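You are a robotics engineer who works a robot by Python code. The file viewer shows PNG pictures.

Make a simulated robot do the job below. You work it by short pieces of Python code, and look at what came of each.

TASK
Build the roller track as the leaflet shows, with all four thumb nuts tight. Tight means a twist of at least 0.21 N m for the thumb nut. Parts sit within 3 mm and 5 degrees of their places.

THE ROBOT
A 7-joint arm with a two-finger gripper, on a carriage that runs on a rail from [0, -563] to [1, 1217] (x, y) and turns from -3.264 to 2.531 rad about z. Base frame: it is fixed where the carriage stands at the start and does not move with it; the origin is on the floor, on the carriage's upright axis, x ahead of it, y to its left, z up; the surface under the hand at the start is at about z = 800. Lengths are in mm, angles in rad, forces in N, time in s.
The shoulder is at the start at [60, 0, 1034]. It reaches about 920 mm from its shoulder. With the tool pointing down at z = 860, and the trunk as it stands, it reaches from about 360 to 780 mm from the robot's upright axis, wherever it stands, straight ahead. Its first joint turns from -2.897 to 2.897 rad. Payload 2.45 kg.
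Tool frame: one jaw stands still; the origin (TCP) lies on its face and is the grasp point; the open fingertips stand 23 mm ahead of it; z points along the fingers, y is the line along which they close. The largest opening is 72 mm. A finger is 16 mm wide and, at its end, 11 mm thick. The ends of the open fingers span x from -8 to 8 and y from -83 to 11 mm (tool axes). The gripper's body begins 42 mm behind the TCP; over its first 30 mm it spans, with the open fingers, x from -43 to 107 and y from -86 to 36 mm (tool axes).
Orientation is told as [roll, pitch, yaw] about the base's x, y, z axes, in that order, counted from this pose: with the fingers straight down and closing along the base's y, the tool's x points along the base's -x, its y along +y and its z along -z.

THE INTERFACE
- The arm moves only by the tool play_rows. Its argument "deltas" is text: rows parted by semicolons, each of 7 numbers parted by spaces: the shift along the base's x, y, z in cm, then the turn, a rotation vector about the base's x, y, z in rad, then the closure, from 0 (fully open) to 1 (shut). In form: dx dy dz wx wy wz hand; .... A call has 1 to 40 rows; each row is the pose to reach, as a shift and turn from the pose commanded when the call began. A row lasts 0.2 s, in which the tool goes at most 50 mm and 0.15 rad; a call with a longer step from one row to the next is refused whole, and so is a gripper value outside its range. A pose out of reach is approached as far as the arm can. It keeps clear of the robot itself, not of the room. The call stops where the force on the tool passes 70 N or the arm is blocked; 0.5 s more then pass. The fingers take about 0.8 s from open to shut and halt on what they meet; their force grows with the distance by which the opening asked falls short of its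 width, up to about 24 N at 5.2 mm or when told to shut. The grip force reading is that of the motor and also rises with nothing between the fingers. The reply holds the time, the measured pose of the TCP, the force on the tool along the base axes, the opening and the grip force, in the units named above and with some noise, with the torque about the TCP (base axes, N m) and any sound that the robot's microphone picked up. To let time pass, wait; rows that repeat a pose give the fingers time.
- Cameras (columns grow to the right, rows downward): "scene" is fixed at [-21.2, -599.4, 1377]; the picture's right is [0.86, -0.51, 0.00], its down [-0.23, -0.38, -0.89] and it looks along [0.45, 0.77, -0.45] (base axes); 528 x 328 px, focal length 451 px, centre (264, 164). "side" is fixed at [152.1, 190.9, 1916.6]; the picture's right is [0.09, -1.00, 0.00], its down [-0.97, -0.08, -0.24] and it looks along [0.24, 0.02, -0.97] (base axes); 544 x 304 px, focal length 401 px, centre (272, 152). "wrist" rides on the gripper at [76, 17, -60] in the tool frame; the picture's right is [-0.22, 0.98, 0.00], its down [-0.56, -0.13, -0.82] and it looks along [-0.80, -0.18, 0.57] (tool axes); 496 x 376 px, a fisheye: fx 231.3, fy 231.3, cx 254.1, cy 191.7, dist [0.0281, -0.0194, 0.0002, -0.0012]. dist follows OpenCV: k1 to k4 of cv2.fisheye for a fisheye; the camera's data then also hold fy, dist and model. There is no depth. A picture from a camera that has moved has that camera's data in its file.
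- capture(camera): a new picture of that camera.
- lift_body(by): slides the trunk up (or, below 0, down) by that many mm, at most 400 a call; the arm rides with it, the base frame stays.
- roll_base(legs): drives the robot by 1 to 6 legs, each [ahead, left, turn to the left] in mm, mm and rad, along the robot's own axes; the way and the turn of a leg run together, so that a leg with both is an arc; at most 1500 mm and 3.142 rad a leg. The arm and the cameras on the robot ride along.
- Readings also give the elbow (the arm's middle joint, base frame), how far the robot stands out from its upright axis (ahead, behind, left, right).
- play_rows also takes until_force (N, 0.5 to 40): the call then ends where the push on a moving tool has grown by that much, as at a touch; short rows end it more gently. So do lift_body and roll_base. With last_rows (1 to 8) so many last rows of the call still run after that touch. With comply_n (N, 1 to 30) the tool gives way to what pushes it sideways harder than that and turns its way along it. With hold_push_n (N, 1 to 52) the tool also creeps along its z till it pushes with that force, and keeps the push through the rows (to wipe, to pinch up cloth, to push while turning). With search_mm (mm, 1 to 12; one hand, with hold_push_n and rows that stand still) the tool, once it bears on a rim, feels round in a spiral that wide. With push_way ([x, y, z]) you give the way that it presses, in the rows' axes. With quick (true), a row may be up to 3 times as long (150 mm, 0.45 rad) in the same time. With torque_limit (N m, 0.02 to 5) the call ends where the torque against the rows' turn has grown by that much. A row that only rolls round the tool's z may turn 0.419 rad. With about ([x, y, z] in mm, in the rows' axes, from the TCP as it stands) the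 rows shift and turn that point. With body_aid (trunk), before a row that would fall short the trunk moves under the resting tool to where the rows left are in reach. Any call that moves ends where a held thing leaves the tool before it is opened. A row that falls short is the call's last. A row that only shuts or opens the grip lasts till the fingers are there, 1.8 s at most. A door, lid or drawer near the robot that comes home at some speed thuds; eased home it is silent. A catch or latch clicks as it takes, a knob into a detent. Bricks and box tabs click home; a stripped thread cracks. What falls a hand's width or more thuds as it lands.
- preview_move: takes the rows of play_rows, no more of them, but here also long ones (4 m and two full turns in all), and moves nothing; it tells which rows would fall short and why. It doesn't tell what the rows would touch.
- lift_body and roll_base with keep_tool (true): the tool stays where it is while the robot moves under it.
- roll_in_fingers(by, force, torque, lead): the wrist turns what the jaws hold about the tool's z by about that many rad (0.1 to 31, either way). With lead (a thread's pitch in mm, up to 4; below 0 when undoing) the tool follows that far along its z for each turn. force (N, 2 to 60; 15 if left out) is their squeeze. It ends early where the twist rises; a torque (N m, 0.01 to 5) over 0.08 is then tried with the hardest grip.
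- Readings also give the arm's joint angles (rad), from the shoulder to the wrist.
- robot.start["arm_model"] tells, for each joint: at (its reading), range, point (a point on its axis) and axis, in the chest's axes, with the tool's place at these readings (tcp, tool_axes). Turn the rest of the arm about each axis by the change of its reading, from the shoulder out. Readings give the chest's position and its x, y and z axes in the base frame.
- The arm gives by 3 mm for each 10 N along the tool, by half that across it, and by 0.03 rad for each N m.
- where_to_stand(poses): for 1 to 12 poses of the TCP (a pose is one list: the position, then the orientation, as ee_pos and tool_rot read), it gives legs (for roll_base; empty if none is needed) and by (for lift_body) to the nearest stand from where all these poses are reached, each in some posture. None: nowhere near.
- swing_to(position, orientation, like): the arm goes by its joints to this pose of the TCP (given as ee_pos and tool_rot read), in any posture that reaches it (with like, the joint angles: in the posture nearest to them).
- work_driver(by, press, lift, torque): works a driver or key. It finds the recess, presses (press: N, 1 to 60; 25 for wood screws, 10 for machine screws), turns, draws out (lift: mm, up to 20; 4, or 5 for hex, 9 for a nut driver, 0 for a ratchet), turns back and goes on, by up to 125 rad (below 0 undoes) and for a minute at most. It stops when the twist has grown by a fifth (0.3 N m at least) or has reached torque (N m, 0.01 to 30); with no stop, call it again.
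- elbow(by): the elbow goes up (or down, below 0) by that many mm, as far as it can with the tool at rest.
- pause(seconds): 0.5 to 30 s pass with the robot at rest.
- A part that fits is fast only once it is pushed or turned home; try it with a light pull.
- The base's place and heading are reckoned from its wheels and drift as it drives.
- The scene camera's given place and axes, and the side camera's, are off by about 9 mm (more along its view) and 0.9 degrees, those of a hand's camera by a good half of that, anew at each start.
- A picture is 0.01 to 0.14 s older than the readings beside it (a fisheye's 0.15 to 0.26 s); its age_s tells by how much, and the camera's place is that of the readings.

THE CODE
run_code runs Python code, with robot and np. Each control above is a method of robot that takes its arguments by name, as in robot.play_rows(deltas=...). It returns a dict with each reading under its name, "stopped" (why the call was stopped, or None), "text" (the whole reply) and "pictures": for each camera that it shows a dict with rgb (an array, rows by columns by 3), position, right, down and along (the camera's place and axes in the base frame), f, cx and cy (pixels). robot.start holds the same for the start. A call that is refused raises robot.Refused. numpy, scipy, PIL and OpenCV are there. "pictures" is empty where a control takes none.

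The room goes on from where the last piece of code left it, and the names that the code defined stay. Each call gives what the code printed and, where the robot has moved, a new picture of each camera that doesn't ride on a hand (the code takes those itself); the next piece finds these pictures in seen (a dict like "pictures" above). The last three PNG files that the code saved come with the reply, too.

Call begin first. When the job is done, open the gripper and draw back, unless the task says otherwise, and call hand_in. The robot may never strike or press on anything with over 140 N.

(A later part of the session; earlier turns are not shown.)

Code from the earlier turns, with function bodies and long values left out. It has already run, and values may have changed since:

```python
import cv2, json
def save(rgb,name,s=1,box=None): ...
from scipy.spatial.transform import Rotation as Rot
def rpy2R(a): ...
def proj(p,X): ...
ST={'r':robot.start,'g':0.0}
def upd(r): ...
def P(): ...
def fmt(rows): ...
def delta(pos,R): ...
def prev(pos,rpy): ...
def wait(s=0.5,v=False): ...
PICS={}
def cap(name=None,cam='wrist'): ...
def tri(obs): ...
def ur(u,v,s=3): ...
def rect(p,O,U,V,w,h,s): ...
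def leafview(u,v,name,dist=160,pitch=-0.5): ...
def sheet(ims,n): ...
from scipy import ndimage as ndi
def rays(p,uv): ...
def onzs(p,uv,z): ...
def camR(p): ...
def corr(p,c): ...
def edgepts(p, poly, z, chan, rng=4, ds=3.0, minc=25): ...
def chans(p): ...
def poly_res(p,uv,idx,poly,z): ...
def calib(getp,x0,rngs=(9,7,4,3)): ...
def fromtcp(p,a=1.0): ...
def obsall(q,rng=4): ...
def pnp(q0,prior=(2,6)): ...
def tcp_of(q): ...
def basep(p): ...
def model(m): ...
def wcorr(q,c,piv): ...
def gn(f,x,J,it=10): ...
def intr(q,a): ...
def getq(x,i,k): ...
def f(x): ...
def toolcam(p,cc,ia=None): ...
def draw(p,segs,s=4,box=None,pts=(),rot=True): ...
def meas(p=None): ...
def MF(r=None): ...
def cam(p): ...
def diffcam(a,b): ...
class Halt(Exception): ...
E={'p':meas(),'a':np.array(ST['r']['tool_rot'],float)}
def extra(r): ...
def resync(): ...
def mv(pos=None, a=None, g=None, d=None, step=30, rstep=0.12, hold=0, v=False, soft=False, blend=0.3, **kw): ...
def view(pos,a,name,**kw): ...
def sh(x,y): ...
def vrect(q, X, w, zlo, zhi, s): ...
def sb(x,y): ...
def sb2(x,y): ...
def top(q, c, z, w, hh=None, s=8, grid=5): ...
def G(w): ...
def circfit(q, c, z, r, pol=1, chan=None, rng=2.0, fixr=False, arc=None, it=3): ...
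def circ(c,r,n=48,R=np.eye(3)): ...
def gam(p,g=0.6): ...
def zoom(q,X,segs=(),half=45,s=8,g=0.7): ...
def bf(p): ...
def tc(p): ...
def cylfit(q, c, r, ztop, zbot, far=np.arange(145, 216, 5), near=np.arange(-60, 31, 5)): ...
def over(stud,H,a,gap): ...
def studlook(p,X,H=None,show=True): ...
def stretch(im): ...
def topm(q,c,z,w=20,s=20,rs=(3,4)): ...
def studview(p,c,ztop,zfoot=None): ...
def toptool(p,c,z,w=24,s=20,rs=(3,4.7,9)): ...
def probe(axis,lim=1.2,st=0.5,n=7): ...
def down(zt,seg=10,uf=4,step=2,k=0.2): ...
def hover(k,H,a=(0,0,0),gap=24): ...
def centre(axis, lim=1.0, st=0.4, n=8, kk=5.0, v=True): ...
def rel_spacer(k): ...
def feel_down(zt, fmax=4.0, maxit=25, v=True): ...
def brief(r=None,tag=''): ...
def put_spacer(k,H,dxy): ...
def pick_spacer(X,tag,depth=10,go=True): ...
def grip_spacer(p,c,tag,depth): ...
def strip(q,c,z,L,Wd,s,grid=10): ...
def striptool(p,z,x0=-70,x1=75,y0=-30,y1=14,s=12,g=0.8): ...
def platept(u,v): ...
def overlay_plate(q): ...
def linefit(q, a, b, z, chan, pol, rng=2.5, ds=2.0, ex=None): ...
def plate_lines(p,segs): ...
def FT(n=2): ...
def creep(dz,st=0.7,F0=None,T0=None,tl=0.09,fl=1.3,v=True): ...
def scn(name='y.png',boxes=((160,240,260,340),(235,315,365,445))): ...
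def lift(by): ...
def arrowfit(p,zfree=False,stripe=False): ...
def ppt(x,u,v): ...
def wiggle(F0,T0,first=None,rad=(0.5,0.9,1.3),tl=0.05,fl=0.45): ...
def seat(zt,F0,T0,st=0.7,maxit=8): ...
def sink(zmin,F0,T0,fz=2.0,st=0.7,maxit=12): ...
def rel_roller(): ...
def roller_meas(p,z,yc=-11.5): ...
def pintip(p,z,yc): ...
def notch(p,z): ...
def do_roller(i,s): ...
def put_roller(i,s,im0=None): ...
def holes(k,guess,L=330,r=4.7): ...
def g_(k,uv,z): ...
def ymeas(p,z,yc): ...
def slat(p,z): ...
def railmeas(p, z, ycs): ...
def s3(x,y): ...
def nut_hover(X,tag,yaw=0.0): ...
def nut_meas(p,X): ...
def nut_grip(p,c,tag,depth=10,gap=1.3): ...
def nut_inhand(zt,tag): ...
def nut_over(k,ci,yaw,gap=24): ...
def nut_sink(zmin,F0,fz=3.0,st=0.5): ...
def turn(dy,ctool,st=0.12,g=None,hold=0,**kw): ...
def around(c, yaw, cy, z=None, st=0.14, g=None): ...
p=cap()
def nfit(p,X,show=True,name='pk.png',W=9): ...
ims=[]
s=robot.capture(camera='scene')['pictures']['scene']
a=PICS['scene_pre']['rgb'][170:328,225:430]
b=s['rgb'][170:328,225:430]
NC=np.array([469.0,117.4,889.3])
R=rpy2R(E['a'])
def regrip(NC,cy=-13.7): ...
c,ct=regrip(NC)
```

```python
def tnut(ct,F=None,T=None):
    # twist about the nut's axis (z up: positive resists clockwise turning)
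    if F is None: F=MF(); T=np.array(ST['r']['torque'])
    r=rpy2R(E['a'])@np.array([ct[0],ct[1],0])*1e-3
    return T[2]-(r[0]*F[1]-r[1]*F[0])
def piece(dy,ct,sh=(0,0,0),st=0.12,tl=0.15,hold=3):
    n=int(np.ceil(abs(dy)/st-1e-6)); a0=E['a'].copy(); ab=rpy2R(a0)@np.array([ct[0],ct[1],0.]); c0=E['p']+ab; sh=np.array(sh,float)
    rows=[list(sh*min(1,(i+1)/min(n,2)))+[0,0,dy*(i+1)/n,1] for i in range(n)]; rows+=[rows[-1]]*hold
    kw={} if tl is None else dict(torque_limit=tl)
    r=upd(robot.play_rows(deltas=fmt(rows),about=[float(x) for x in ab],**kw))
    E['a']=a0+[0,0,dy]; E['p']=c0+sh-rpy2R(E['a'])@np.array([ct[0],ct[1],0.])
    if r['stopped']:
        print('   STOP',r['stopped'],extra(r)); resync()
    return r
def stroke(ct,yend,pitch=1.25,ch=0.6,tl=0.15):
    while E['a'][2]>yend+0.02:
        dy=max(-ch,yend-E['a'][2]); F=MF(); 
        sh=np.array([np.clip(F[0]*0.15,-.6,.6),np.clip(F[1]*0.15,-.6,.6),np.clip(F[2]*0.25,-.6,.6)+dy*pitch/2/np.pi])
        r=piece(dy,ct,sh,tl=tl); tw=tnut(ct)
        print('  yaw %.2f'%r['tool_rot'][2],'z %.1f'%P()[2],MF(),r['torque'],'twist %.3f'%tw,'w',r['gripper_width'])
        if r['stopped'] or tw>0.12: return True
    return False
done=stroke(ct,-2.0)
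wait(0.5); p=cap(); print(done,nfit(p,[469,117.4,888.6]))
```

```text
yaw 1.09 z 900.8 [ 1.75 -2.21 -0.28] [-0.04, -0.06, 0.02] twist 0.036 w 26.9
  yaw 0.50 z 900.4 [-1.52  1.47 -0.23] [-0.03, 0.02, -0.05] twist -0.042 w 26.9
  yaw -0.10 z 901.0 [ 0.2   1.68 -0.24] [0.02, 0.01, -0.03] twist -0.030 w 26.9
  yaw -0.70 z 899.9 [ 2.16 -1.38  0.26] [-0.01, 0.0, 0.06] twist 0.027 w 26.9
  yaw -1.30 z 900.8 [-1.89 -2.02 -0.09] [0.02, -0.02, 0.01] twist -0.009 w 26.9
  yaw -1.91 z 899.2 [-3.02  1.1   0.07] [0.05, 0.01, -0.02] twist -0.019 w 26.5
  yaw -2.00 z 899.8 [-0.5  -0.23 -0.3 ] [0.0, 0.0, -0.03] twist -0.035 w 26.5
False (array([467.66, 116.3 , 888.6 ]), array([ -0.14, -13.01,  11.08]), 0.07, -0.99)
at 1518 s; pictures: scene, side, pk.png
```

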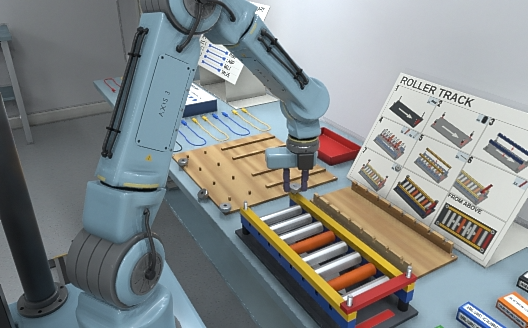

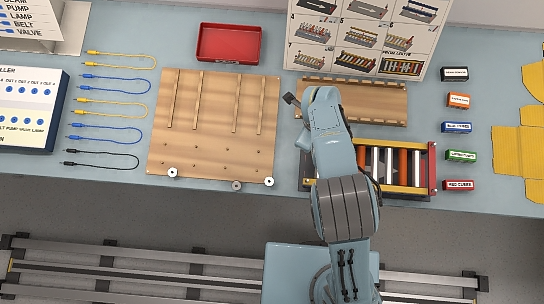

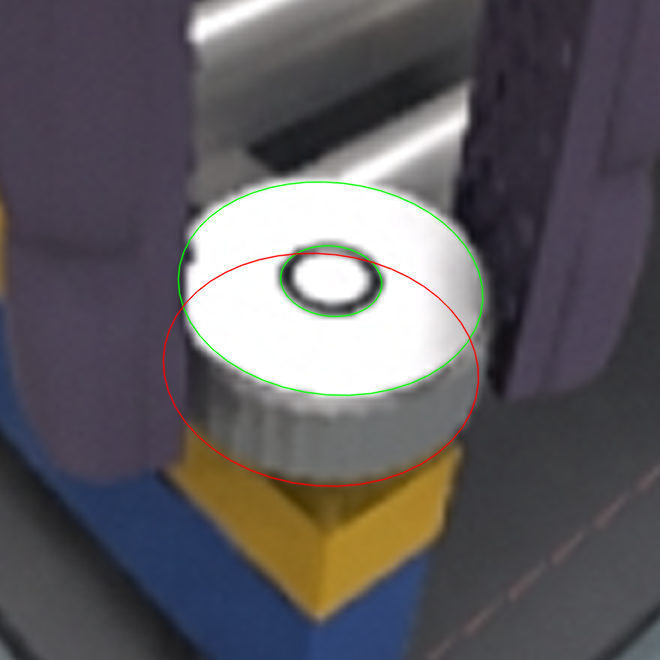

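```python
def release(w=38):
    mv(g=G(w),hold=3,blend=0); R=rpy2R(E['a']); mv(d=R@np.array([0,4.5,0]),hold=2,blend=0)
def cycle(NC,z,y0=1.7,y1=-2.0):
    release(); wait(0.5); p=cap(); c,ct,e,sc=nfit(p,NC); print('free',c,ct,e,sc,MF())
    assert e<0.3 and sc<-0.3 and np.linalg.norm(c-NC)<4
    E['p']=0.5*(E['p']+meas(p))
    around(c,y0,-18.5,z=z); c2,ct=regrip(c)
    print('  shift between views',c2-c)
    done=stroke(ct,y1); wait(0.5); p=cap(); c3,ct3,e,sc=nfit(p,c2-[0,0,0 if done else 0.73]); print(done,c3,ct3,e,sc)
    return done,c3,ct
done,NC,ct=cycle(np.array([467.7,116.5,888.6]),900.0)
```

```text
free [467.53 115.78 888.6 ] [ -0.64 -17.81  12.03] 0.09 -0.97 [ 0.25  0.32 -0.34]
 t 1526.5 pos [450.8, 114.8, 900.8] est [449.2 113.4 900. ] rot [0.001, -0.001, 1.698] F [-0.1, 0.12, 0.13] T [0.01, -0.02, -0.04] w 38.6 gf 0.1 
nut [468.71 118.41 888.6 ] [ -0.74 -18.88  11.34] 0.08 -0.95
nut [467.68 117.75 888.6 ] [ -0.48 -13.42  11.33] 0.03 -0.96 [-0.14  0.1   0.05]
 t 1530.4 pos [455.7, 114.2, 900.7] est [454.2 114.8 900. ] rot [0.001, 0.001, 1.696] F [1.28, 0.33, 0.01] T [-0.02, -0.05, 0.01] w 26.4 gf 24.0 
gripped [467.73 117.67 888.6 ] [ -0.43 -12.99  11.28] 0.07 -0.99 [ 1.94  0.35 -0.08]
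  shift between views [0.19 1.89 0.  ]
  yaw 1.10 z 900.1 [ 2.69 -0.45  0.61] [0.01, 0.04, 0.01] twist 0.000 w 26.4
  yaw 0.50 z 901.0 [ 1.88 -0.88 -0.01] [-0.01, 0.01, 0.03] twist 0.015 w 26.4
  yaw -0.10 z 900.2 [3.52 1.11 0.34] [0.05, -0.03, 0.04] twist -0.005 w 26.4
  yaw -0.70 z 900.0 [ 2.8  -1.39 -0.24] [0.06, -0.04, 0.04] twist 0.000 w 26.4
  yaw -1.30 z 899.2 [0.16 0.59 0.01] [-0.05, 0.0, -0.05] twist -0.043 w 26.4
  yaw -1.90 z 899.1 [-2.9   0.88 -0.27] [0.0, -0.05, 0.04] twist 0.040 w 26.4
  yaw -2.00 z 900.8 [-1.92 -2.23 -0.08] [0.02, 0.0, 0.1] twist 0.064 w 26.4
False [467.2  116.02 887.87] [ -1.45 -13.35  12.27] 0.08 -0.84
at 1544 s; pictures: scene, side, pk.png
```

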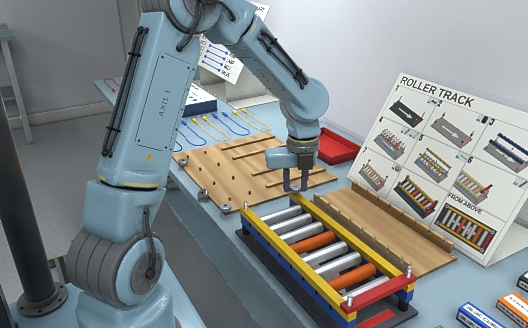

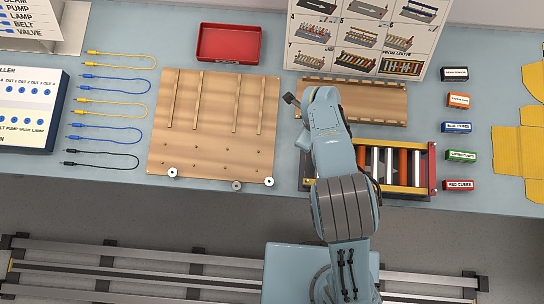

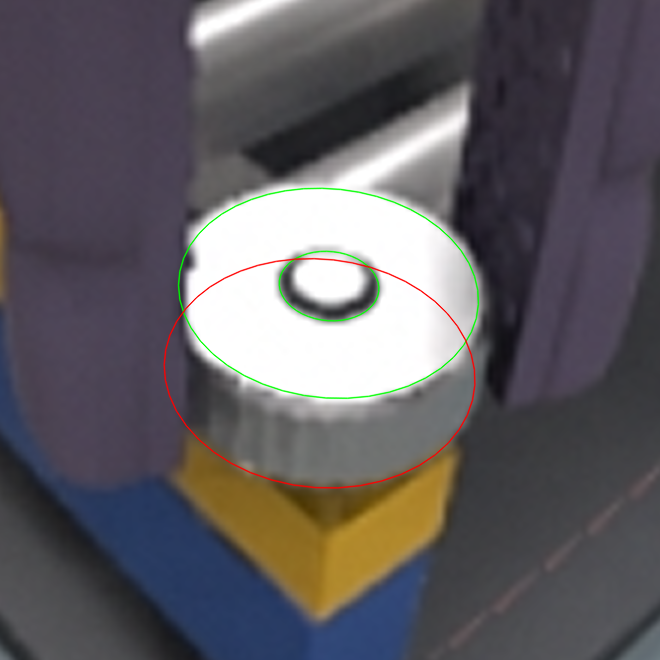

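```python
done,NC,ct=cycle(NC+[0,0.7,0.7],900.0)
```

```text
free [467.69 116.73 888.57] [ -0.37 -16.62  11.26] 0.1 -0.89 [0.34 0.22 0.01]
 t 1552.5 pos [451.1, 116.1, 899.7] est [449.3 114.3 900. ] rot [0.001, -0.001, 1.7] F [0.01, 0.42, -0.11] T [0.02, 0.01, -0.01] w 38.5 gf 0.1 
nut [468.44 117.92 888.57] [  0.59 -18.5   11.1 ] 0.05 -0.8
nut [468.31 117.61 888.57] [  0.57 -13.76  10.67] 0.05 -0.82 [0.12 0.09 0.03]
 t 1556.4 pos [456.0, 114.9, 899.7] est [454.2 114.4 900. ] rot [-0.002, -0.001, 1.696] F [1.49, 0.26, -0.07] T [0.0, -0.04, -0.02] w 26.3 gf 23.6 
gripped [468.17 117.17 888.57] [  0.29 -12.92  11.09] 0.08 -0.84 [1.74 1.03 0.28]
  shift between views [0.48 0.45 0.  ]
  yaw 1.10 z 899.3 [ 0.84  2.99 -0.09] [0.07, 0.02, 0.0] twist -0.039 w 26.3
  yaw 0.50 z 898.0 [ 0.56  2.41 -0.03] [-0.01, 0.01, 0.07] twist 0.049 w 26.3
  yaw -0.10 z 899.9 [-1.01  2.27 -0.1 ] [-0.05, -0.02, 0.02] twist 0.037 w 26.3
  yaw -0.70 z 900.3 [ 2.    2.23 -0.12] [-0.04, 0.01, -0.02] twist -0.020 w 26.3
  yaw -1.30 z 899.5 [ 0.36 -1.58  0.12] [0.03, -0.05, -0.03] twist -0.051 w 26.3
  yaw -1.90 z 899.0 [-0.95 -3.45 -0.08] [-0.05, 0.02, 0.09] twist 0.044 w 26.3
  yaw -2.00 z 899.1 [-0.2  -1.48 -0.16] [0.0, -0.05, 0.02] twist 0.002 w 26.3
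False [468.71 116.79 887.84] [  0.14 -12.79  11.05] 0.07 -0.72
at 1571 s; pictures: scene, side, pk.png
```

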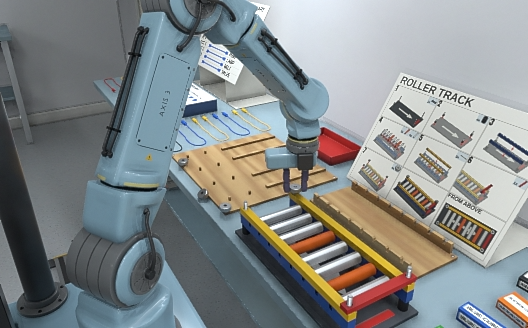

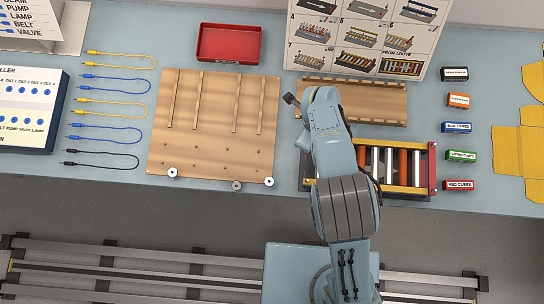

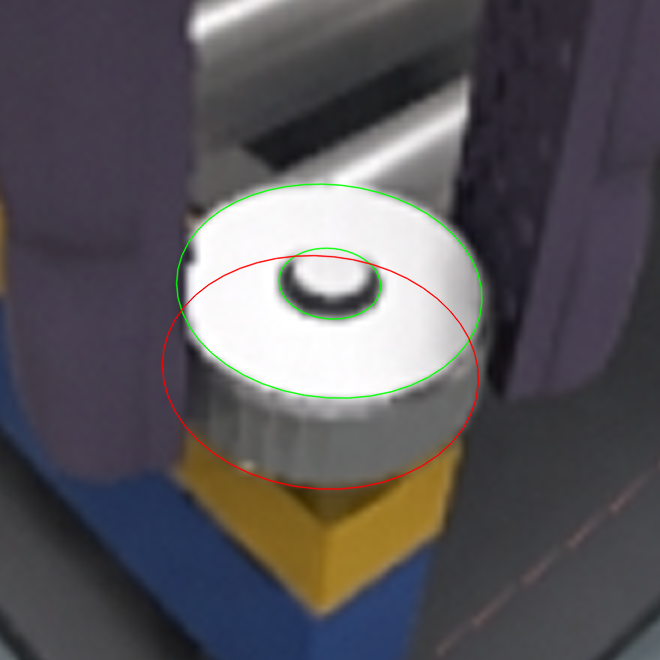

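```python
done,NC,ct=cycle(NC,899.8)
```

```text
free [468.12 116.26 887.84] [  0.46 -17.35  12.3 ] 0.06 -0.69 [-0.2  -0.3  -0.12]
 t 1578.9 pos [450.0, 115.3, 900.7] est [449.8 113.9 899.8] rot [-0.004, 0.002, 1.697] F [0.06, 0.17, 0.15] T [0.01, 0.02, -0.01] w 38.5 gf 0.0 
nut [468.72 118.77 887.84] [ -0.56 -18.84  12.5 ] 0.15 -0.55
nut [467.91 116.89 887.84] [  1.08 -13.08  11.07] 0.05 -0.63 [-1.   -0.12  0.49]
 t 1582.8 pos [456.7, 116.2, 899.3] est [454.8 115.1 899.8] rot [0.001, 0.002, 1.691] F [-1.49, 1.61, 0.1] T [-0.01, 0.09, -0.02] w 26.3 gf 23.9 
gripped [468.89 117.13 887.84] [  0.71 -12.76  11.35] 0.1 -0.64 [-1.35  1.76  0.16]
  shift between views [0.77 0.88 0.  ]
  yaw 1.10 z 900.8 [-1.52  0.48 -0.16] [-0.01, 0.03, 0.04] twist 0.044 w 26.3
  yaw 0.49 z 900.5 [0.2  2.58 0.04] [0.0, -0.01, 0.04] twist 0.024 w 26.3
  yaw -0.10 z 900.8 [ 1.28  1.56 -0.07] [-0.04, -0.03, -0.04] twist -0.053 w 26.3
  yaw -0.70 z 899.7 [ 0.59 -0.59  2.39] [0.0, 0.01, 0.01] twist -0.001 w 26.3
  yaw -1.30 z 899.1 [3.51 0.16 0.41] [-0.04, 0.01, 0.04] twist 0.032 w 26.3
  yaw -1.91 z 899.4 [ 2.61  0.64 -0.01] [0.0, 0.04, 0.01] twist 0.030 w 26.3
  yaw -2.00 z 899.6 [0.82 1.06 3.16] [0.02, 0.05, 0.03] twist 0.047 w 26.3
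False [468.61 116.51 887.11] [  0.17 -12.81  11.72] 0.08 -0.58
at 1595 s; pictures: scene, side, pk.png
```

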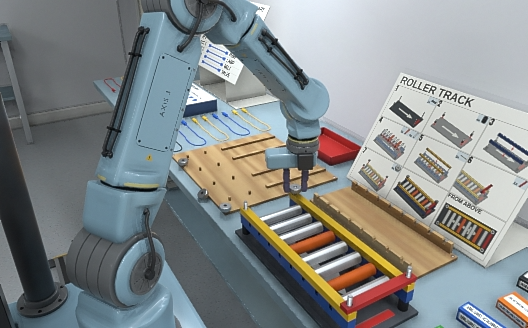

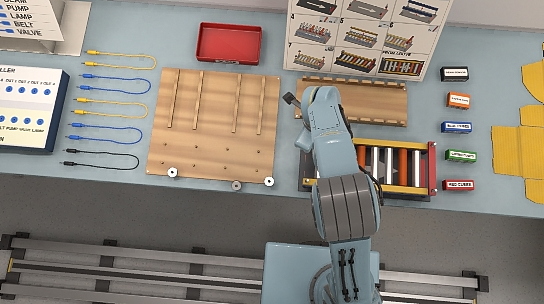

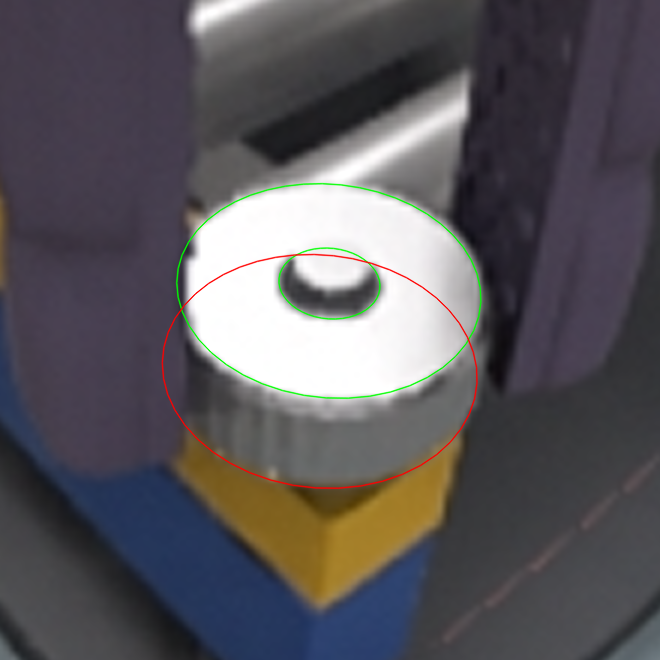

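```python
SLOW={'st':0.12}
def stroke(ct,yend,pitch=1.25,ch=0.6,tl=0.15):
    while E['a'][2]>yend+0.02:
        dy=max(-ch,yend-E['a'][2]); F=MF(); 
        sh=np.array([np.clip(F[0]*0.15,-.6,.6),np.clip(F[1]*0.15,-.6,.6),np.clip(F[2]*0.25,-.6,.6)+dy*pitch/2/np.pi])
        r=piece(dy,ct,sh,tl=tl,st=SLOW['st']); tw=tnut(ct)
        print('  yaw %.2f'%r['tool_rot'][2],'z %.1f'%P()[2],MF(),r['torque'],'twist %.3f'%tw,'w',r['gripper_width'])
        if r['stopped'] or tw>0.12: return True
    return False
SLOW['st']=0.05
done,NC,ct=cycle(NC,899.8)
```

```text
free [468.97 116.49 887.11] [  0.41 -17.55  11.72] 0.12 -0.52 [ 0.46  0.18 -0.2 ]
 t 1603.4 pos [450.5, 114.2, 898.7] est [450.6 114.1 899.8] rot [0.002, -0.001, 1.698] F [0.26, -0.09, -0.09] T [0.0, -0.01, 0.0] w 38.4 gf 0.0 
nut [467.43 115.83 887.11] [  1.37 -17.97  11.53] 0.13 -0.41
nut [468.66 117.49 887.11] [ -2.11 -14.23  13.56] 0.12 -0.47 [0.22 0.17 0.13]
 t 1607.2 pos [456.0, 113.8, 900.2] est [455.  113.3 899.8] rot [0.002, -0.001, 1.696] F [2.08, 0.05, 0.11] T [-0.01, 0.06, -0.03] w 26.7 gf 24.1 
gripped [467.89 117.23 887.11] [ -1.65 -13.03  13.09] 0.19 -0.45 [2.67 0.53 0.16]
  shift between views [-1.08  0.74  0.  ]
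  yaw 1.10 z 899.6 [ 2.77 -0.54  0.16] [-0.02, 0.08, 0.05] twist 0.044 w 26.7
  yaw 0.50 z 899.5 [ 2.21  0.48 -0.09] [0.0, -0.03, 0.0] twist -0.027 w 26.7
  yaw -0.10 z 899.3 [ 1.94 -0.54 -0.34] [0.04, -0.05, 0.0] twist -0.025 w 26.7
  yaw -0.70 z 899.1 [-0.45 -4.73  0.19] [-0.01, -0.05, 0.0] twist -0.029 w 26.7
  yaw -1.30 z 899.5 [ 0.51 -2.33  0.4 ] [0.02, -0.04, 0.08] twist 0.049 w 26.7
  yaw -1.90 z 900.3 [-0.55 -1.28 -0.19] [-0.02, 0.0, 0.02] twist 0.002 w 26.7
  yaw -2.01 z 900.1 [-3.78  1.   -0.26] [-0.02, -0.04, 0.0] twist -0.002 w 26.7
False [468.03 115.84 886.38] [ -1.37 -13.03  13.14] 0.06 -0.39
at 1628 s; pictures: scene, side, pk.png
```

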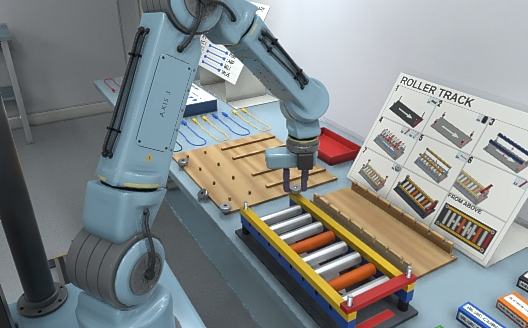

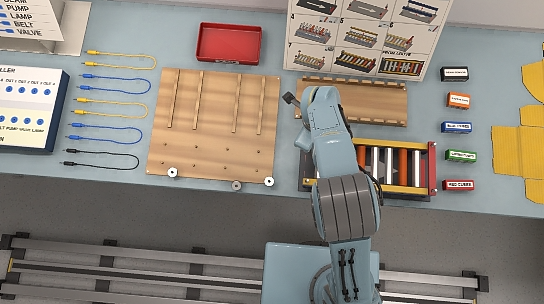

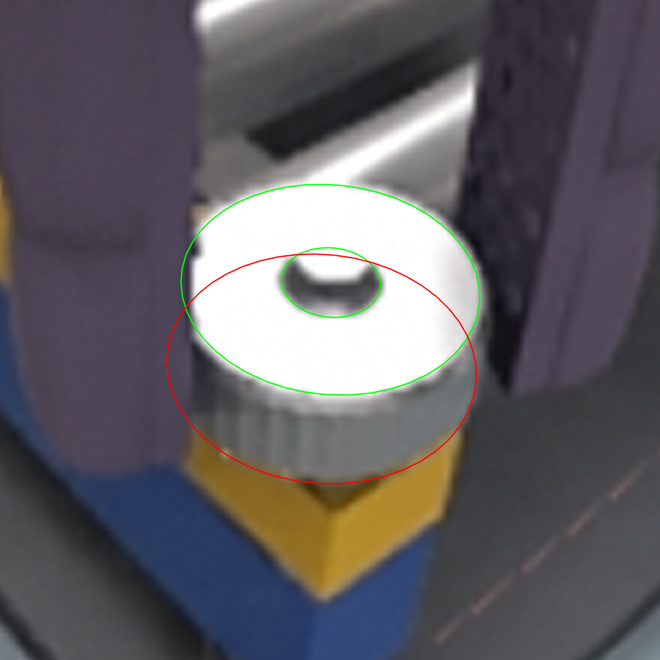

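```python
def regrip(NC,cy=-13.6):
    wait(0.5); p=cap(); c,ct,e,sc=nfit(p,NC,W=4); print('nut',c,ct,e,sc)
    assert e<0.35 and sc<-0.15 and np.linalg.norm(c-NC)<3.5
    R=rpy2R(E['a']); mv(d=R@np.array([ct[0]*0.7,ct[1]-cy,0]),hold=3,blend=0,step=3)
    wait(0.5); p=cap(); c,ct,e,sc=nfit(p,c,W=4); print('nut',c,ct,e,sc,MF())
    mv(g=1,hold=5,blend=0,v=True); wait(0.5); p=cap(); c,ct,e,sc=nfit(p,c,W=4); print('gripped',c,ct,e,sc,MF())
    return c,ct
def cycle(NC,z,y0=1.7,y1=-2.0):
    release(); wait(0.5); p=cap(); c,ct,e,sc=nfit(p,NC,W=4); print('free',c,ct,e,sc,MF())
    assert e<0.35 and sc<-0.15 and np.linalg.norm(c-NC)<3.5
    E['p']=0.5*(E['p']+meas(p))
    around(c,y0,-18.5,z=z); c2,ct=regrip(c)
    print('  shift between views',c2-c)
    done=stroke(ct,y1); wait(0.5); p=cap(); c3,ct3,e,sc=nfit(p,c2-[0,0,(y0-E['a'][2])*0.199],W=4); print(done,c3,ct3,e,sc)
    return done,c3,ct
done,NC,ct=cycle(NC+[0,0.5,0.5],899.8)
```

```text
free [469.04 117.52 886.88] [ -0.47 -17.37  12.22] 0.05 -0.35 [-0.14 -0.49  0.21]
 t 1636.7 pos [450.9, 115.5, 900.0] est [450.7 115.1 899.8] rot [-0.005, 0.001, 1.696] F [0.09, -0.36, -0.36] T [-0.01, -0.02, 0.05] w 38.4 gf 0.0 
nut [467.55 117.53 886.88] [  1.01 -17.62  13.59] 0.14 -0.28
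nut [467.71 116.15 886.88] [  0.56 -13.63  13.15] 0.12 -0.31 [-0.36 -0.56  0.06]
 t 1640.6 pos [455.7, 115.1, 899.6] est [454.8 115.  899.8] rot [-0.004, 0.001, 1.692] F [2.27, 0.33, -0.14] T [-0.02, 0.03, -0.06] w 26.4 gf 24.0 
gripped [467.96 115.82 886.88] [  1.06 -12.33  12.52] 0.07 -0.34 [3.17 0.5  0.04]
  shift between views [-1.08 -1.71  0.  ]
  yaw 1.10 z 901.2 [-1.75 -0.96 -0.11] [-0.06, 0.0, -0.06] twist -0.038 w 26.4
  yaw 0.49 z 899.7 [-1.3   2.82  0.18] [-0.03, -0.01, 0.0] twist 0.001 w 26.4
  yaw -0.10 z 900.4 [-1.17  5.64  0.14] [0.02, -0.03, -0.01] twist 0.017 w 26.4
  yaw -0.70 z 899.5 [1.92 1.84 1.92] [-0.06, 0.03, 0.02] twist 0.019 w 26.4
  yaw -1.30 z 900.7 [ 4.8   5.11 -0.23] [0.12, -0.07, 0.04] twist 0.091 w 26.4
  yaw -1.90 z 900.1 [5.64 1.4  0.02] [0.06, 0.0, 0.01] twist 0.054 w 26.4
  yaw -2.00 z 900.0 [3.86 0.88 0.36] [0.02, 0.04, 0.0] twist 0.033 w 26.4
False [467.59 117.08 886.14] [  0.23 -12.7   13.89] 0.07 -0.37
at 1662 s; pictures: scene, side, pk.png
```

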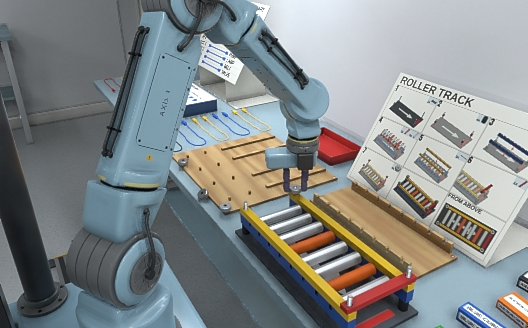

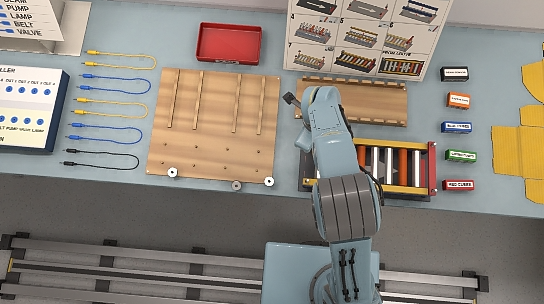

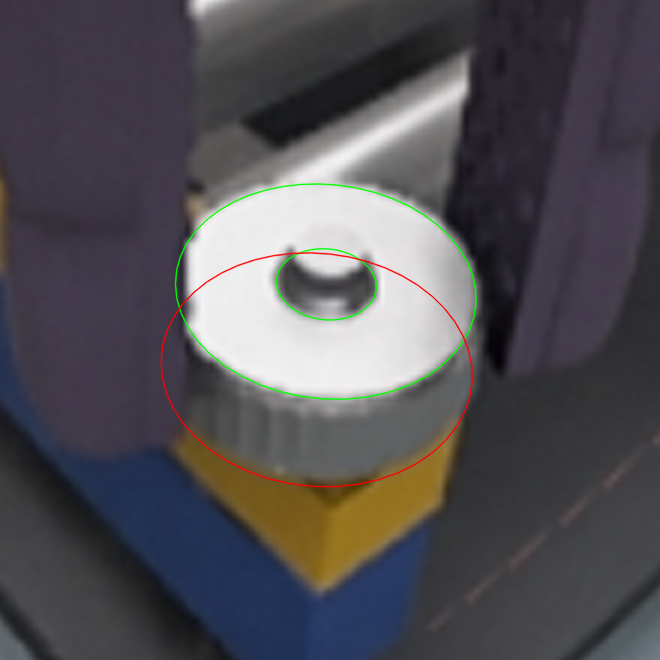

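```python
def rimfit(p,X,show=True,name='pk.png',rng=2.0):
    q=cam(p); t,R=bf(p); z=X[2]; xd=R[:2,0]; a0=np.degrees(np.arctan2(xd[1],xd[0]))
    arc=a0+np.r_[np.arange(-55,56,4),np.arange(125,236,4)]
    c,r,e=circfit(q,X,z,13.0,pol=-1,rng=rng,fixr=True,arc=arc,it=4)
    c1,r1,e1=circfit(q,c,z,13.0,pol=-1,rng=0.8,arc=arc)
    ct=R.T@(c-t)
    img=zoom(q,c-[0,0,5],[(circ(c,4.25),(0,255,0)),(circ(c,13.0),(0,255,0)),(circ(c-[0,0,10],14),(255,0,0))],55,6,1.0)
    if show: save(img,name)
    rimfit.img=np.asarray(img)
    return c,ct,round(e,2),round(float(r1),2)
p=cap('t5'); ims=[]
for k,z in (('t3',889.3),('t4',889.3),('t5',886.1)):
    print(k,rimfit(PICS[k],[468.5,117.2,z],show=False)); ims.append(rimfit.img)
save(np.hstack(ims),'pk.png')
s=robot.capture(camera='scene')['pictures']['scene']
a=PICS['scene_pre']['rgb'][170:215,275:325]; b=s['rgb'][170:215,275:325]
save(np.hstack([a,b]),'s.png',14)
```

```text
t3 (array([468.92, 117.32, 889.3 ]), array([  7.54, -16.25,   9.07]), 0.17, 12.84)
t4 (array([469.28, 117.01, 889.3 ]), array([ -5.46, -14.12,  11.77]), 0.17, 13.13)
t5 (array([467.4 , 116.79, 886.1 ]), array([ -0.12, -12.76,  13.94]), 0.1, 13.0)
at 1662 s; pictures: pk.png, s.png
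```

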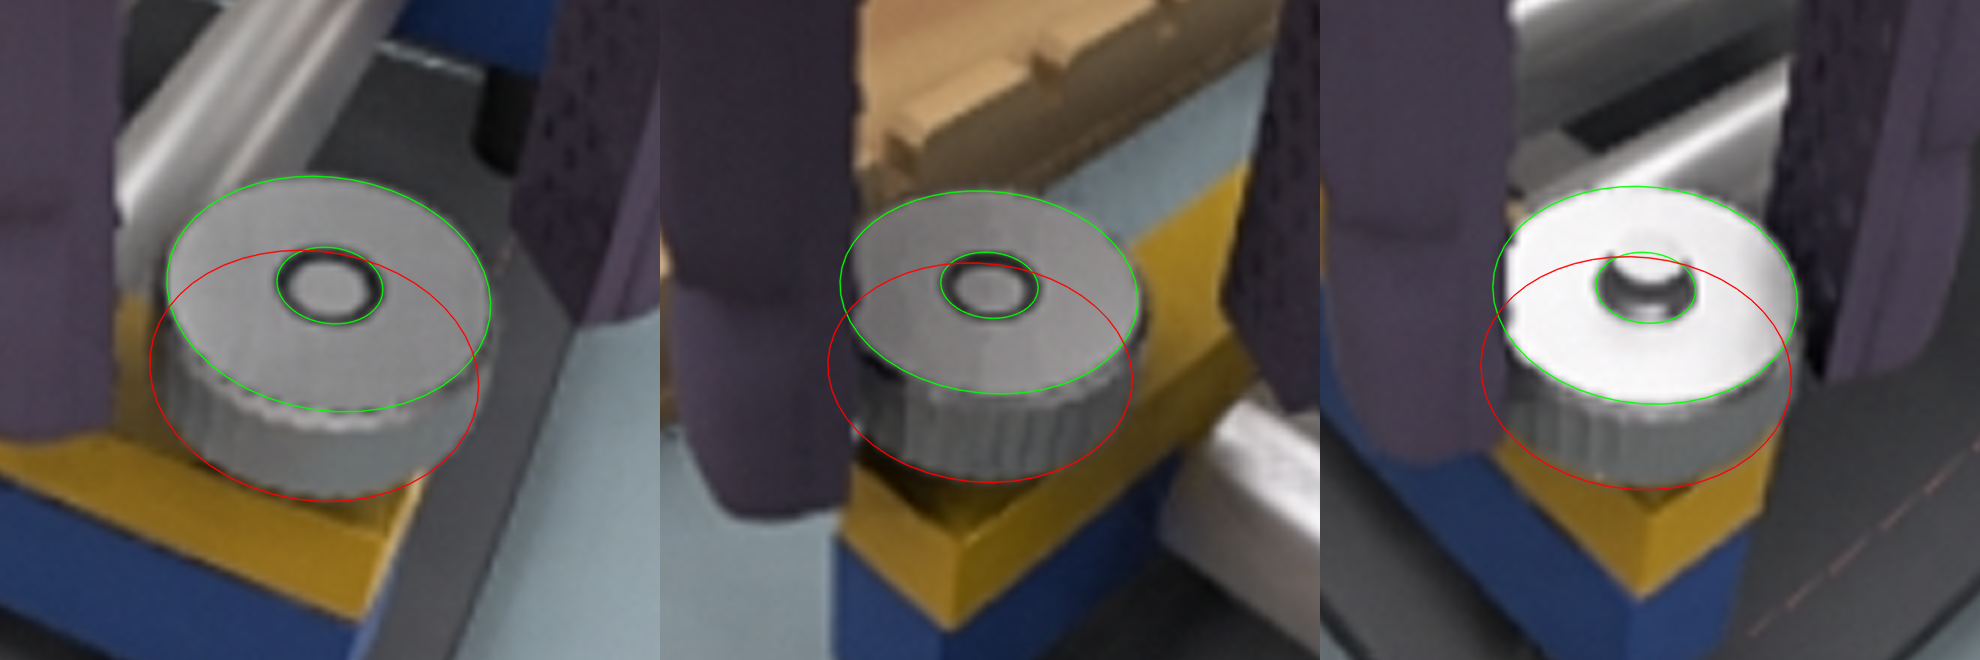

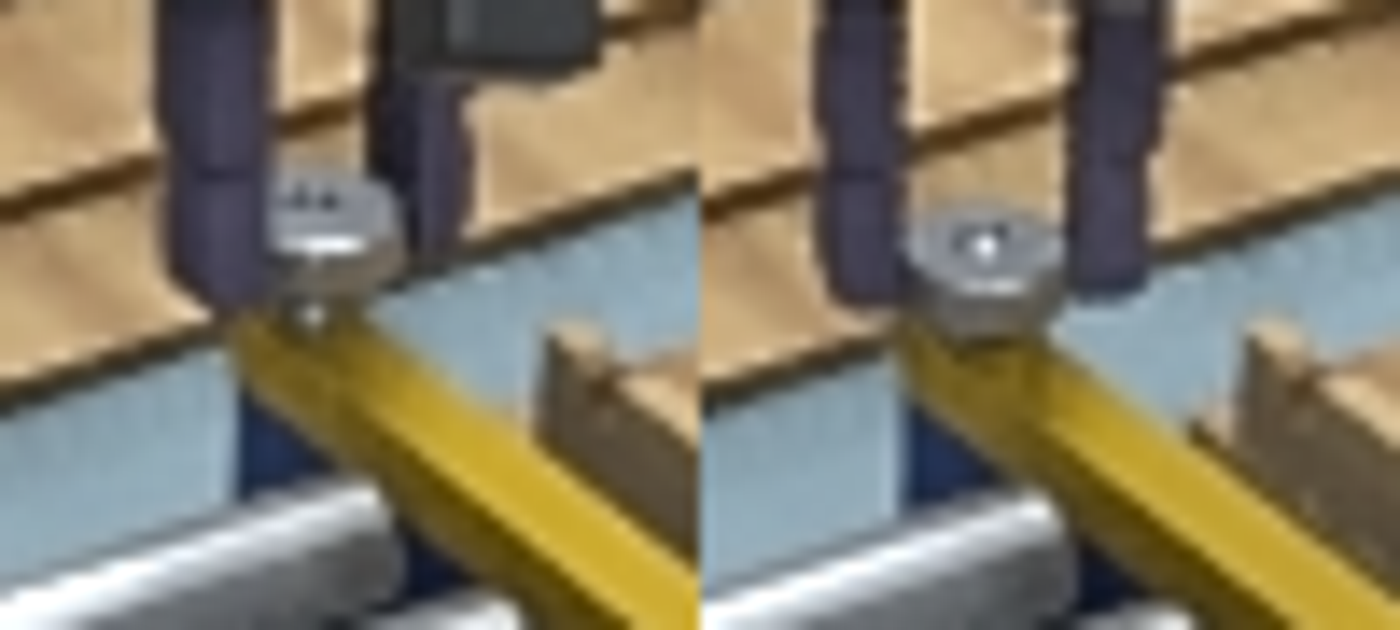

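```python
def regrip(NC,cy=-13.5):
    wait(0.5); p=cap(); c,ct,e,sc=rimfit(p,NC); print('nut',c,ct,e,sc)
    assert e<0.35 and 12.3<sc<13.7 and np.linalg.norm(c-NC)<3.5
    R=rpy2R(E['a']); mv(d=R@np.array([ct[0]*0.7,ct[1]-cy,0]),hold=3,blend=0,step=3)
    mv(g=1,hold=5,blend=0,v=True); wait(0.5); p=cap(); c,ct,e,sc=rimfit(p,c); print('gripped',c,ct,e,sc,MF())
    ct[1]=-13.05; ct[0]=np.clip(ct[0],-2,2)*0.8
    return c,ct
def cycle(NC,z,y0=1.7,y1=-2.0):
    release(); wait(0.5); p=cap(); c,ct,e,sc=rimfit(p,NC); print('free',c,ct,e,sc,MF())
    assert e<0.35 and 12.3<sc<13.7 and np.linalg.norm(c-NC)<3.5
    E['p']=0.5*(E['p']+meas(p))
    around(c,y0,-18.5,z=z); c2,ct=regrip(c)
    print('  shift between views',c2-c)
    done=stroke(ct,y1); wait(0.5); p=cap(); c3,ct3,e,sc=rimfit(p,c2-[0,0,(y0-E['a'][2])*0.199]); print(done,c3,ct3,e,sc)
    return done,c3,ct
done,NC,ct=cycle(np.array([467.6,117,886.0]),898.8)
```

```text
free [467.82 116.75 886.  ] [  0.55 -14.89  13.45] 0.07 13.0 [0.21 0.11 0.03]
 t 1670.2 pos [450.9, 114.8, 898.9] est [449.5 114.4 898.8] rot [-0.002, 0.002, 1.698] F [0.13, -0.06, 0.06] T [-0.03, -0.01, 0.0] w 38.4 gf 0.0 
nut [467.36 116.92 886.  ] [  0.84 -16.93  12.51] 0.37 12.67
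Traceback (most recent call last):
  File "code121", line 16, in <module>
    done,NC,ct=cycle(np.array([467.6,117,886.0]),898.8)
               ~~~~~^^^^^^^^^^^^^^^^^^^^^^^^^^^^^^^^^^^
  File "code121", line 12, in cycle
    around(c,y0,-18.5,z=z); c2,ct=regrip(c)
                                  ~~~~~~^^^
  File "code121", line 3, in regrip
    assert e<0.35 and 12.3<sc<13.7 and np.linalg.norm(c-NC)<3.5
           ^^^^^^^^^^^^^^^^^^^^^^^^^^^^^^^^^^^^^^^^^^^^^^^^^^^^
AssertionError
at 1671 s; pictures: scene, side, pk.png
```

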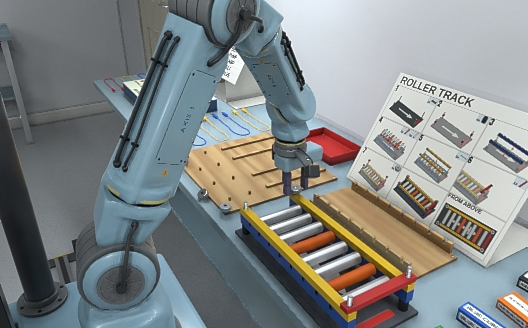

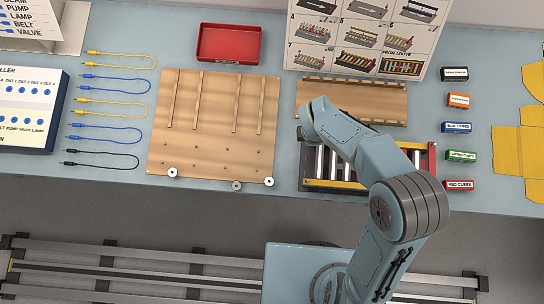

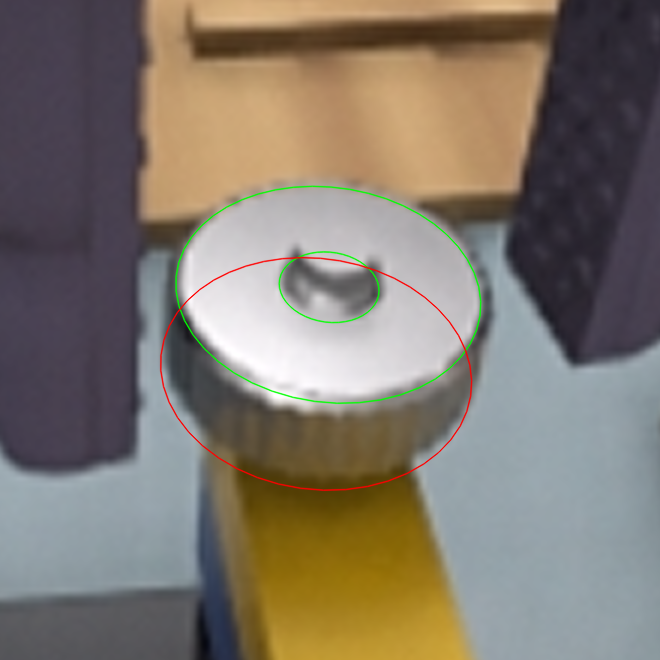

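```python
def regrip(NC,cy=-13.5):
    wait(0.5); p=cap(); c,ct,e,sc=rimfit(p,NC); print('nut',c,ct,e,sc)
    assert e<0.5 and 12.3<sc<13.7 and np.linalg.norm(c-NC)<3.5
    R=rpy2R(E['a']); mv(d=R@np.array([ct[0]*0.7,ct[1]-cy,0]),hold=3,blend=0,step=3)
    mv(g=1,hold=5,blend=0,v=True); wait(0.5); p=cap(); c,ct,e,sc=rimfit(p,c); print('gripped',c,ct,e,sc,MF())
    ct[1]=-13.05; ct[0]=np.clip(ct[0],-2,2)*0.8
    return c,ct
c2,ct=regrip(np.array([467.6,117,886.0]))
done=stroke(ct,-2.0); wait(0.5); p=cap(); NC,ct3,e,sc=rimfit(p,c2-[0,0,(1.7-E['a'][2])*0.199]); print(done,NC,ct3,e,sc)
```

```text
nut [467.25 116.87 886.  ] [  0.93 -16.85  12.51] 0.33 12.64
 t 1674.1 pos [456.6, 113.7, 899.0] est [452.9 114.2 898.8] rot [-0.004, 0.002, 1.697] F [3.0, 0.13, 0.12] T [-0.01, -0.03, 0.0] w 26.6 gf 24.2 
gripped [467.9  116.27 886.  ] [ -0.54 -12.44  12.96] 0.41 12.67 [3.75 0.08 0.06]
   STOP stopped in row 12: the torque grew by the amount asked; the commanded pose is now the measured one ['stopped in row 12: the torque grew by the amount asked; the commanded pose is now the measured one']
  yaw 1.15 z 898.7 [ 0.4  1.  -0.6] [0.05, -0.03, -0.13] twist -0.144 w 26.6
True [467.18 115.93 885.89] [  1.34 -12.35  12.65] 0.36 13.54
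at 1680 s; pictures: scene, side, pk.png
```

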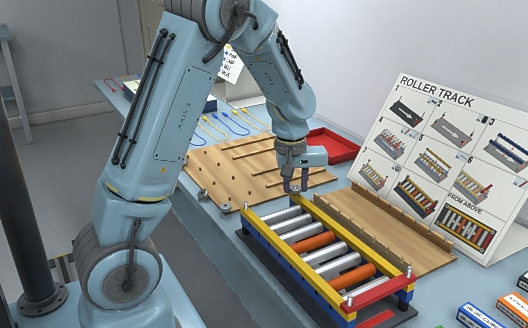

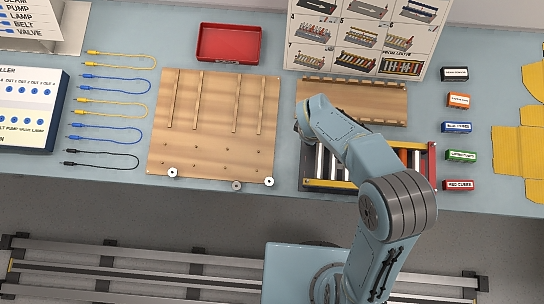

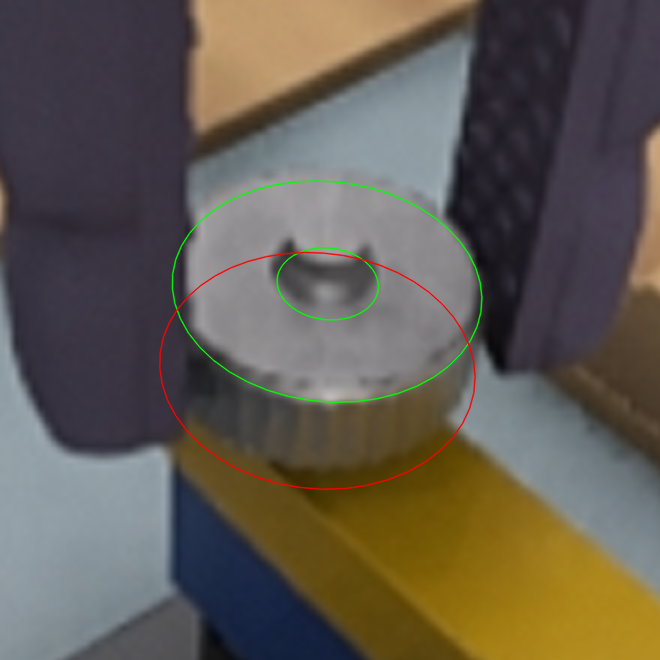

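```python
def tighten(ct,target=0.32,dy=-0.03,nmax=25):
    log=[]
    for i in range(nmax):
        F=MF(); sh=np.array([np.clip(F[0]*0.1,-.3,.3),np.clip(F[1]*0.1,-.3,.3),0]) if np.hypot(F[0],F[1])>1.5 else np.zeros(3)
        r=piece(dy,ct,sh,tl=None,hold=3); T1=np.array(r['torque']); F,T=FT(2); T=(2*T+T1)/3; tw=tnut(ct,F,T); log.append(tw)
        print('  cmd %.3f yaw %.3f'%(E['a'][2],ST['r']['tool_rot'][2]),np.round(F,1),np.round(T,2),'twist %.3f'%tw,'w',r['gripper_width'],[l for l in extra(r) if 'changed by' not in l])
        if tw>=target: break
        if len(log)>=5 and log[-1]>0.15 and np.mean(log[-2:])<np.mean(log[-5:-3])+0.005: print('  no more rise'); break
    return log
print(FT(3),E)
log=tighten(ct,nmax=10)
```

```text
(array([-0.2 ,  0.27, -0.14]), array([-0.  ,  0.  , -0.04])) {'p': array([456.38, 122.25, 898.47]), 'a': array([ 0.  , -0.  ,  1.15])}
  cmd 1.116 yaw 1.123 [-0.1  0.6  0.2] [ 0.01 -0.    0.07] twist 0.060 w 26.6 []
  cmd 1.086 yaw 1.092 [0.8 1.2 0.2] [ 0.02 -0.01  0.07] twist 0.052 w 26.6 []
  cmd 1.056 yaw 1.060 [ 0.2  0.5 -0. ] [-0.01 -0.    0.08] twist 0.077 w 26.6 []
  cmd 1.026 yaw 1.032 [0.  0.8 0.4] [ 0.01 -0.01  0.07] twist 0.057 w 26.6 []
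  cmd 0.996 yaw 1.000 [0.3 0.3 0.2] [ 0.01 -0.01  0.06] twist 0.058 w 26.6 []
  cmd 0.966 yaw 0.971 [0.3 0.4 0. ] [-0.02  0.01  0.1 ] twist 0.097 w 26.6 []
  cmd 0.936 yaw 0.942 [-0.5  0.  -3.2] [-0.01 -0.01  0.09] twist 0.093 w 26.6 []
  cmd 0.906 yaw 0.909 [-0.7  0.4 -3.4] [0.04 0.01 0.06] twist 0.064 w 26.6 []
  cmd 0.876 yaw 0.885 [-0.1  1.4 -3. ] [0.   0.02 0.06] twist 0.047 w 26.6 []
  cmd 0.846 yaw 0.852 [-0.6  0.1 -3.1] [0.02 0.02 0.06] twist 0.064 w 26.6 []
at 1701 s; pictures: scene, side
```

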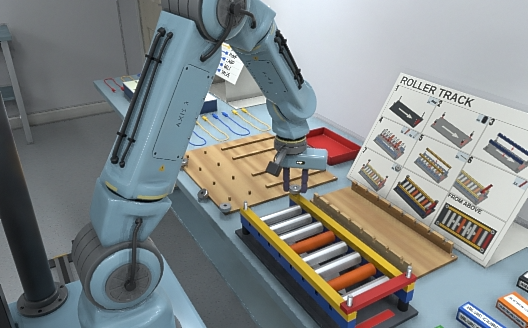

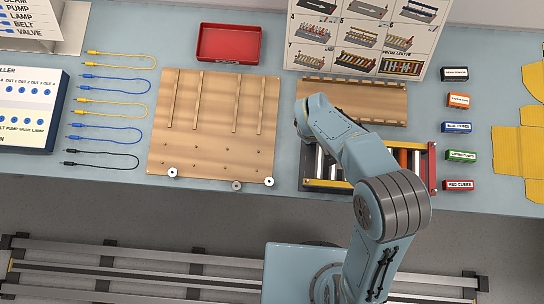

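```python
mv(d=[0,0,-0.5],hold=2,blend=0); F,T=FT(2); print(F,T,tnut(ct,F,T))
pa=cap('ta'); y0=ST['r']['tool_rot'][2]
r=piece(-1.0,ct,(0,0,0),st=0.04,tl=0.22,hold=0); print(r['text'])
print(FT(2)); pb=cap('tb')
def knurl(p,ct,zt):
    q=tc(p); th=np.radians(np.arange(-65,66,0.25)); zz=zt+np.arange(0,11,0.06)
    X=np.stack([ct[0]+14*np.cos(th)[None,:]+0*zz[:,None],ct[1]+14*np.sin(th)[None,:]+0*zz[:,None],zz[:,None]+0*th[None,:]],-1)
    U=proj(q,X).astype(np.float32); return cv2.remap(np.ascontiguousarray(p['rgb']),U[...,0],U[...,1],cv2.INTER_CUBIC)
save(np.vstack([stretch(knurl(pa,ct,13)),stretch(knurl(pb,ct,13))]),'kn.png',2)
```

```text
[-0.48 -0.35 -0.34] [0.01 0.04 0.04] 0.04751689076393104
   STOP stopped in row 23: the torque grew by the amount asked; the commanded pose is now the measured one ['stopped in row 23: the torque grew by the amount asked; the commanded pose is now the measured one']
time_s: 1711.3
ee_pos: [468.8, 129.7, 899.2]
tool_rot: [-0.002, 0.003, -0.001]
force: [0.2, -0.3, -0.5]
torque: [-0.06, 0.01, -0.06]
gripper_width: 26.6
grip_force: 24.0
joint angles: [-0.197, 0.38, 0.14, 2.037, -0.302, 0.85, 0.162]
elbow: [242.1, 44.0, 1298.2]
joints allow a turn about the tool's z of: [5.236, -3.84]
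trunk travel left (down, up): [-417.0, 173.0]
robot x, y, heading: [-1.8, -0.7, 0.001]
stands out: [529.0, 228.0, 1427.0, 773.0]
chest position: [0.2, 0.5, 934.1]
chest axes: [[1.0, 0.0, 0.0], [0.0, 1.0, 0.0], [0.0, 0.0, 1.0]]
stopped in row 23: the torque grew by the amount asked; the commanded pose is now the measured one
(array([-0.15, -0.14,  0.04]), array([ 0.  , -0.01, -0.07]))
at 1712 s; pictures: scene, side, kn.png
```

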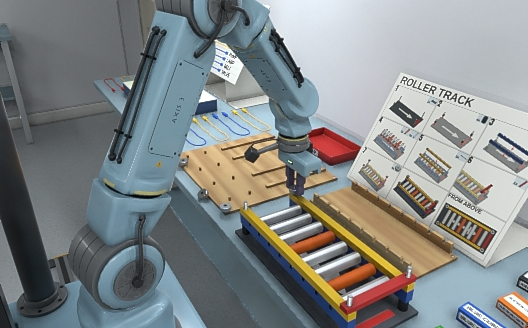

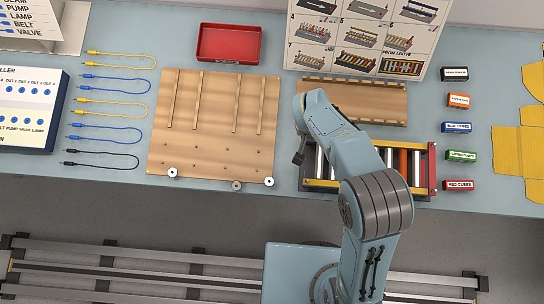

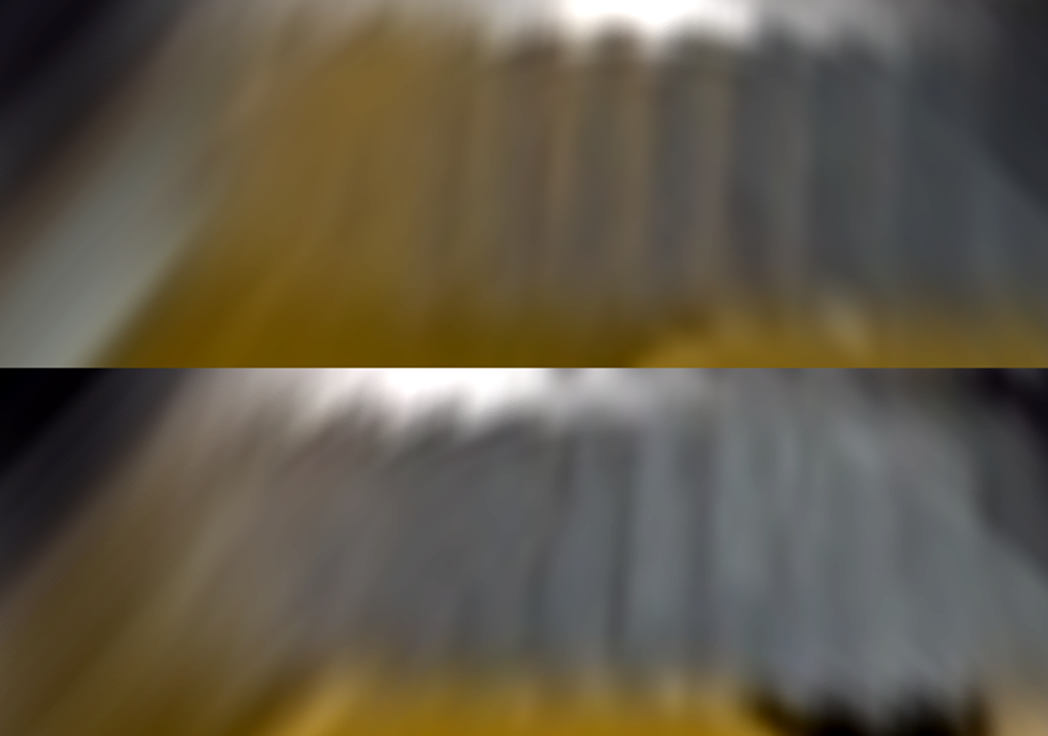

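```python
for k in range(4):
    r=piece(-0.12,ct,(0,0,0),st=0.06,tl=None,hold=0); t0=r['time_s']; out=[(0,round(tnut(ct,np.array(r['force']),np.array(r['torque'])),3))]
    for i in range(3):
        r=wait(0.5); out.append((round(r['time_s']-t0,1),round(tnut(ct),3)))
    print('yaw',r['tool_rot'][2],MF(),r['gripper_width'],out)
p=cap('tc'); print(rimfit(p,[467.5,116.8,885.6]))
```

```text
yaw -0.11 [ 0.54 -0.06  2.51] 26.6 [(0, np.float64(0.077)), (0.5, np.float64(0.083)), (1.0, np.float64(0.094)), (1.5, np.float64(0.053))]
yaw -0.227 [ 0.48 -0.39  2.48] 26.6 [(0, np.float64(0.249)), (0.5, np.float64(0.128)), (1.0, np.float64(0.101)), (1.5, np.float64(0.073))]
yaw -0.352 [ 2.05 -0.83  2.6 ] 26.6 [(0, np.float64(0.23)), (0.5, np.float64(0.099)), (1.0, np.float64(0.107)), (1.5, np.float64(0.061))]
yaw -0.468 [ 0.49 -0.31  2.99] 26.6 [(0, np.float64(0.35)), (0.5, np.float64(0.146)), (1.0, np.float64(0.094)), (1.5, np.float64(0.102))]
(array([468.4 , 117.04, 885.6 ]), array([ -0.69, -13.29,  13.37]), 0.48, 13.82)
at 1722 s; pictures: scene, side, pk.png
```

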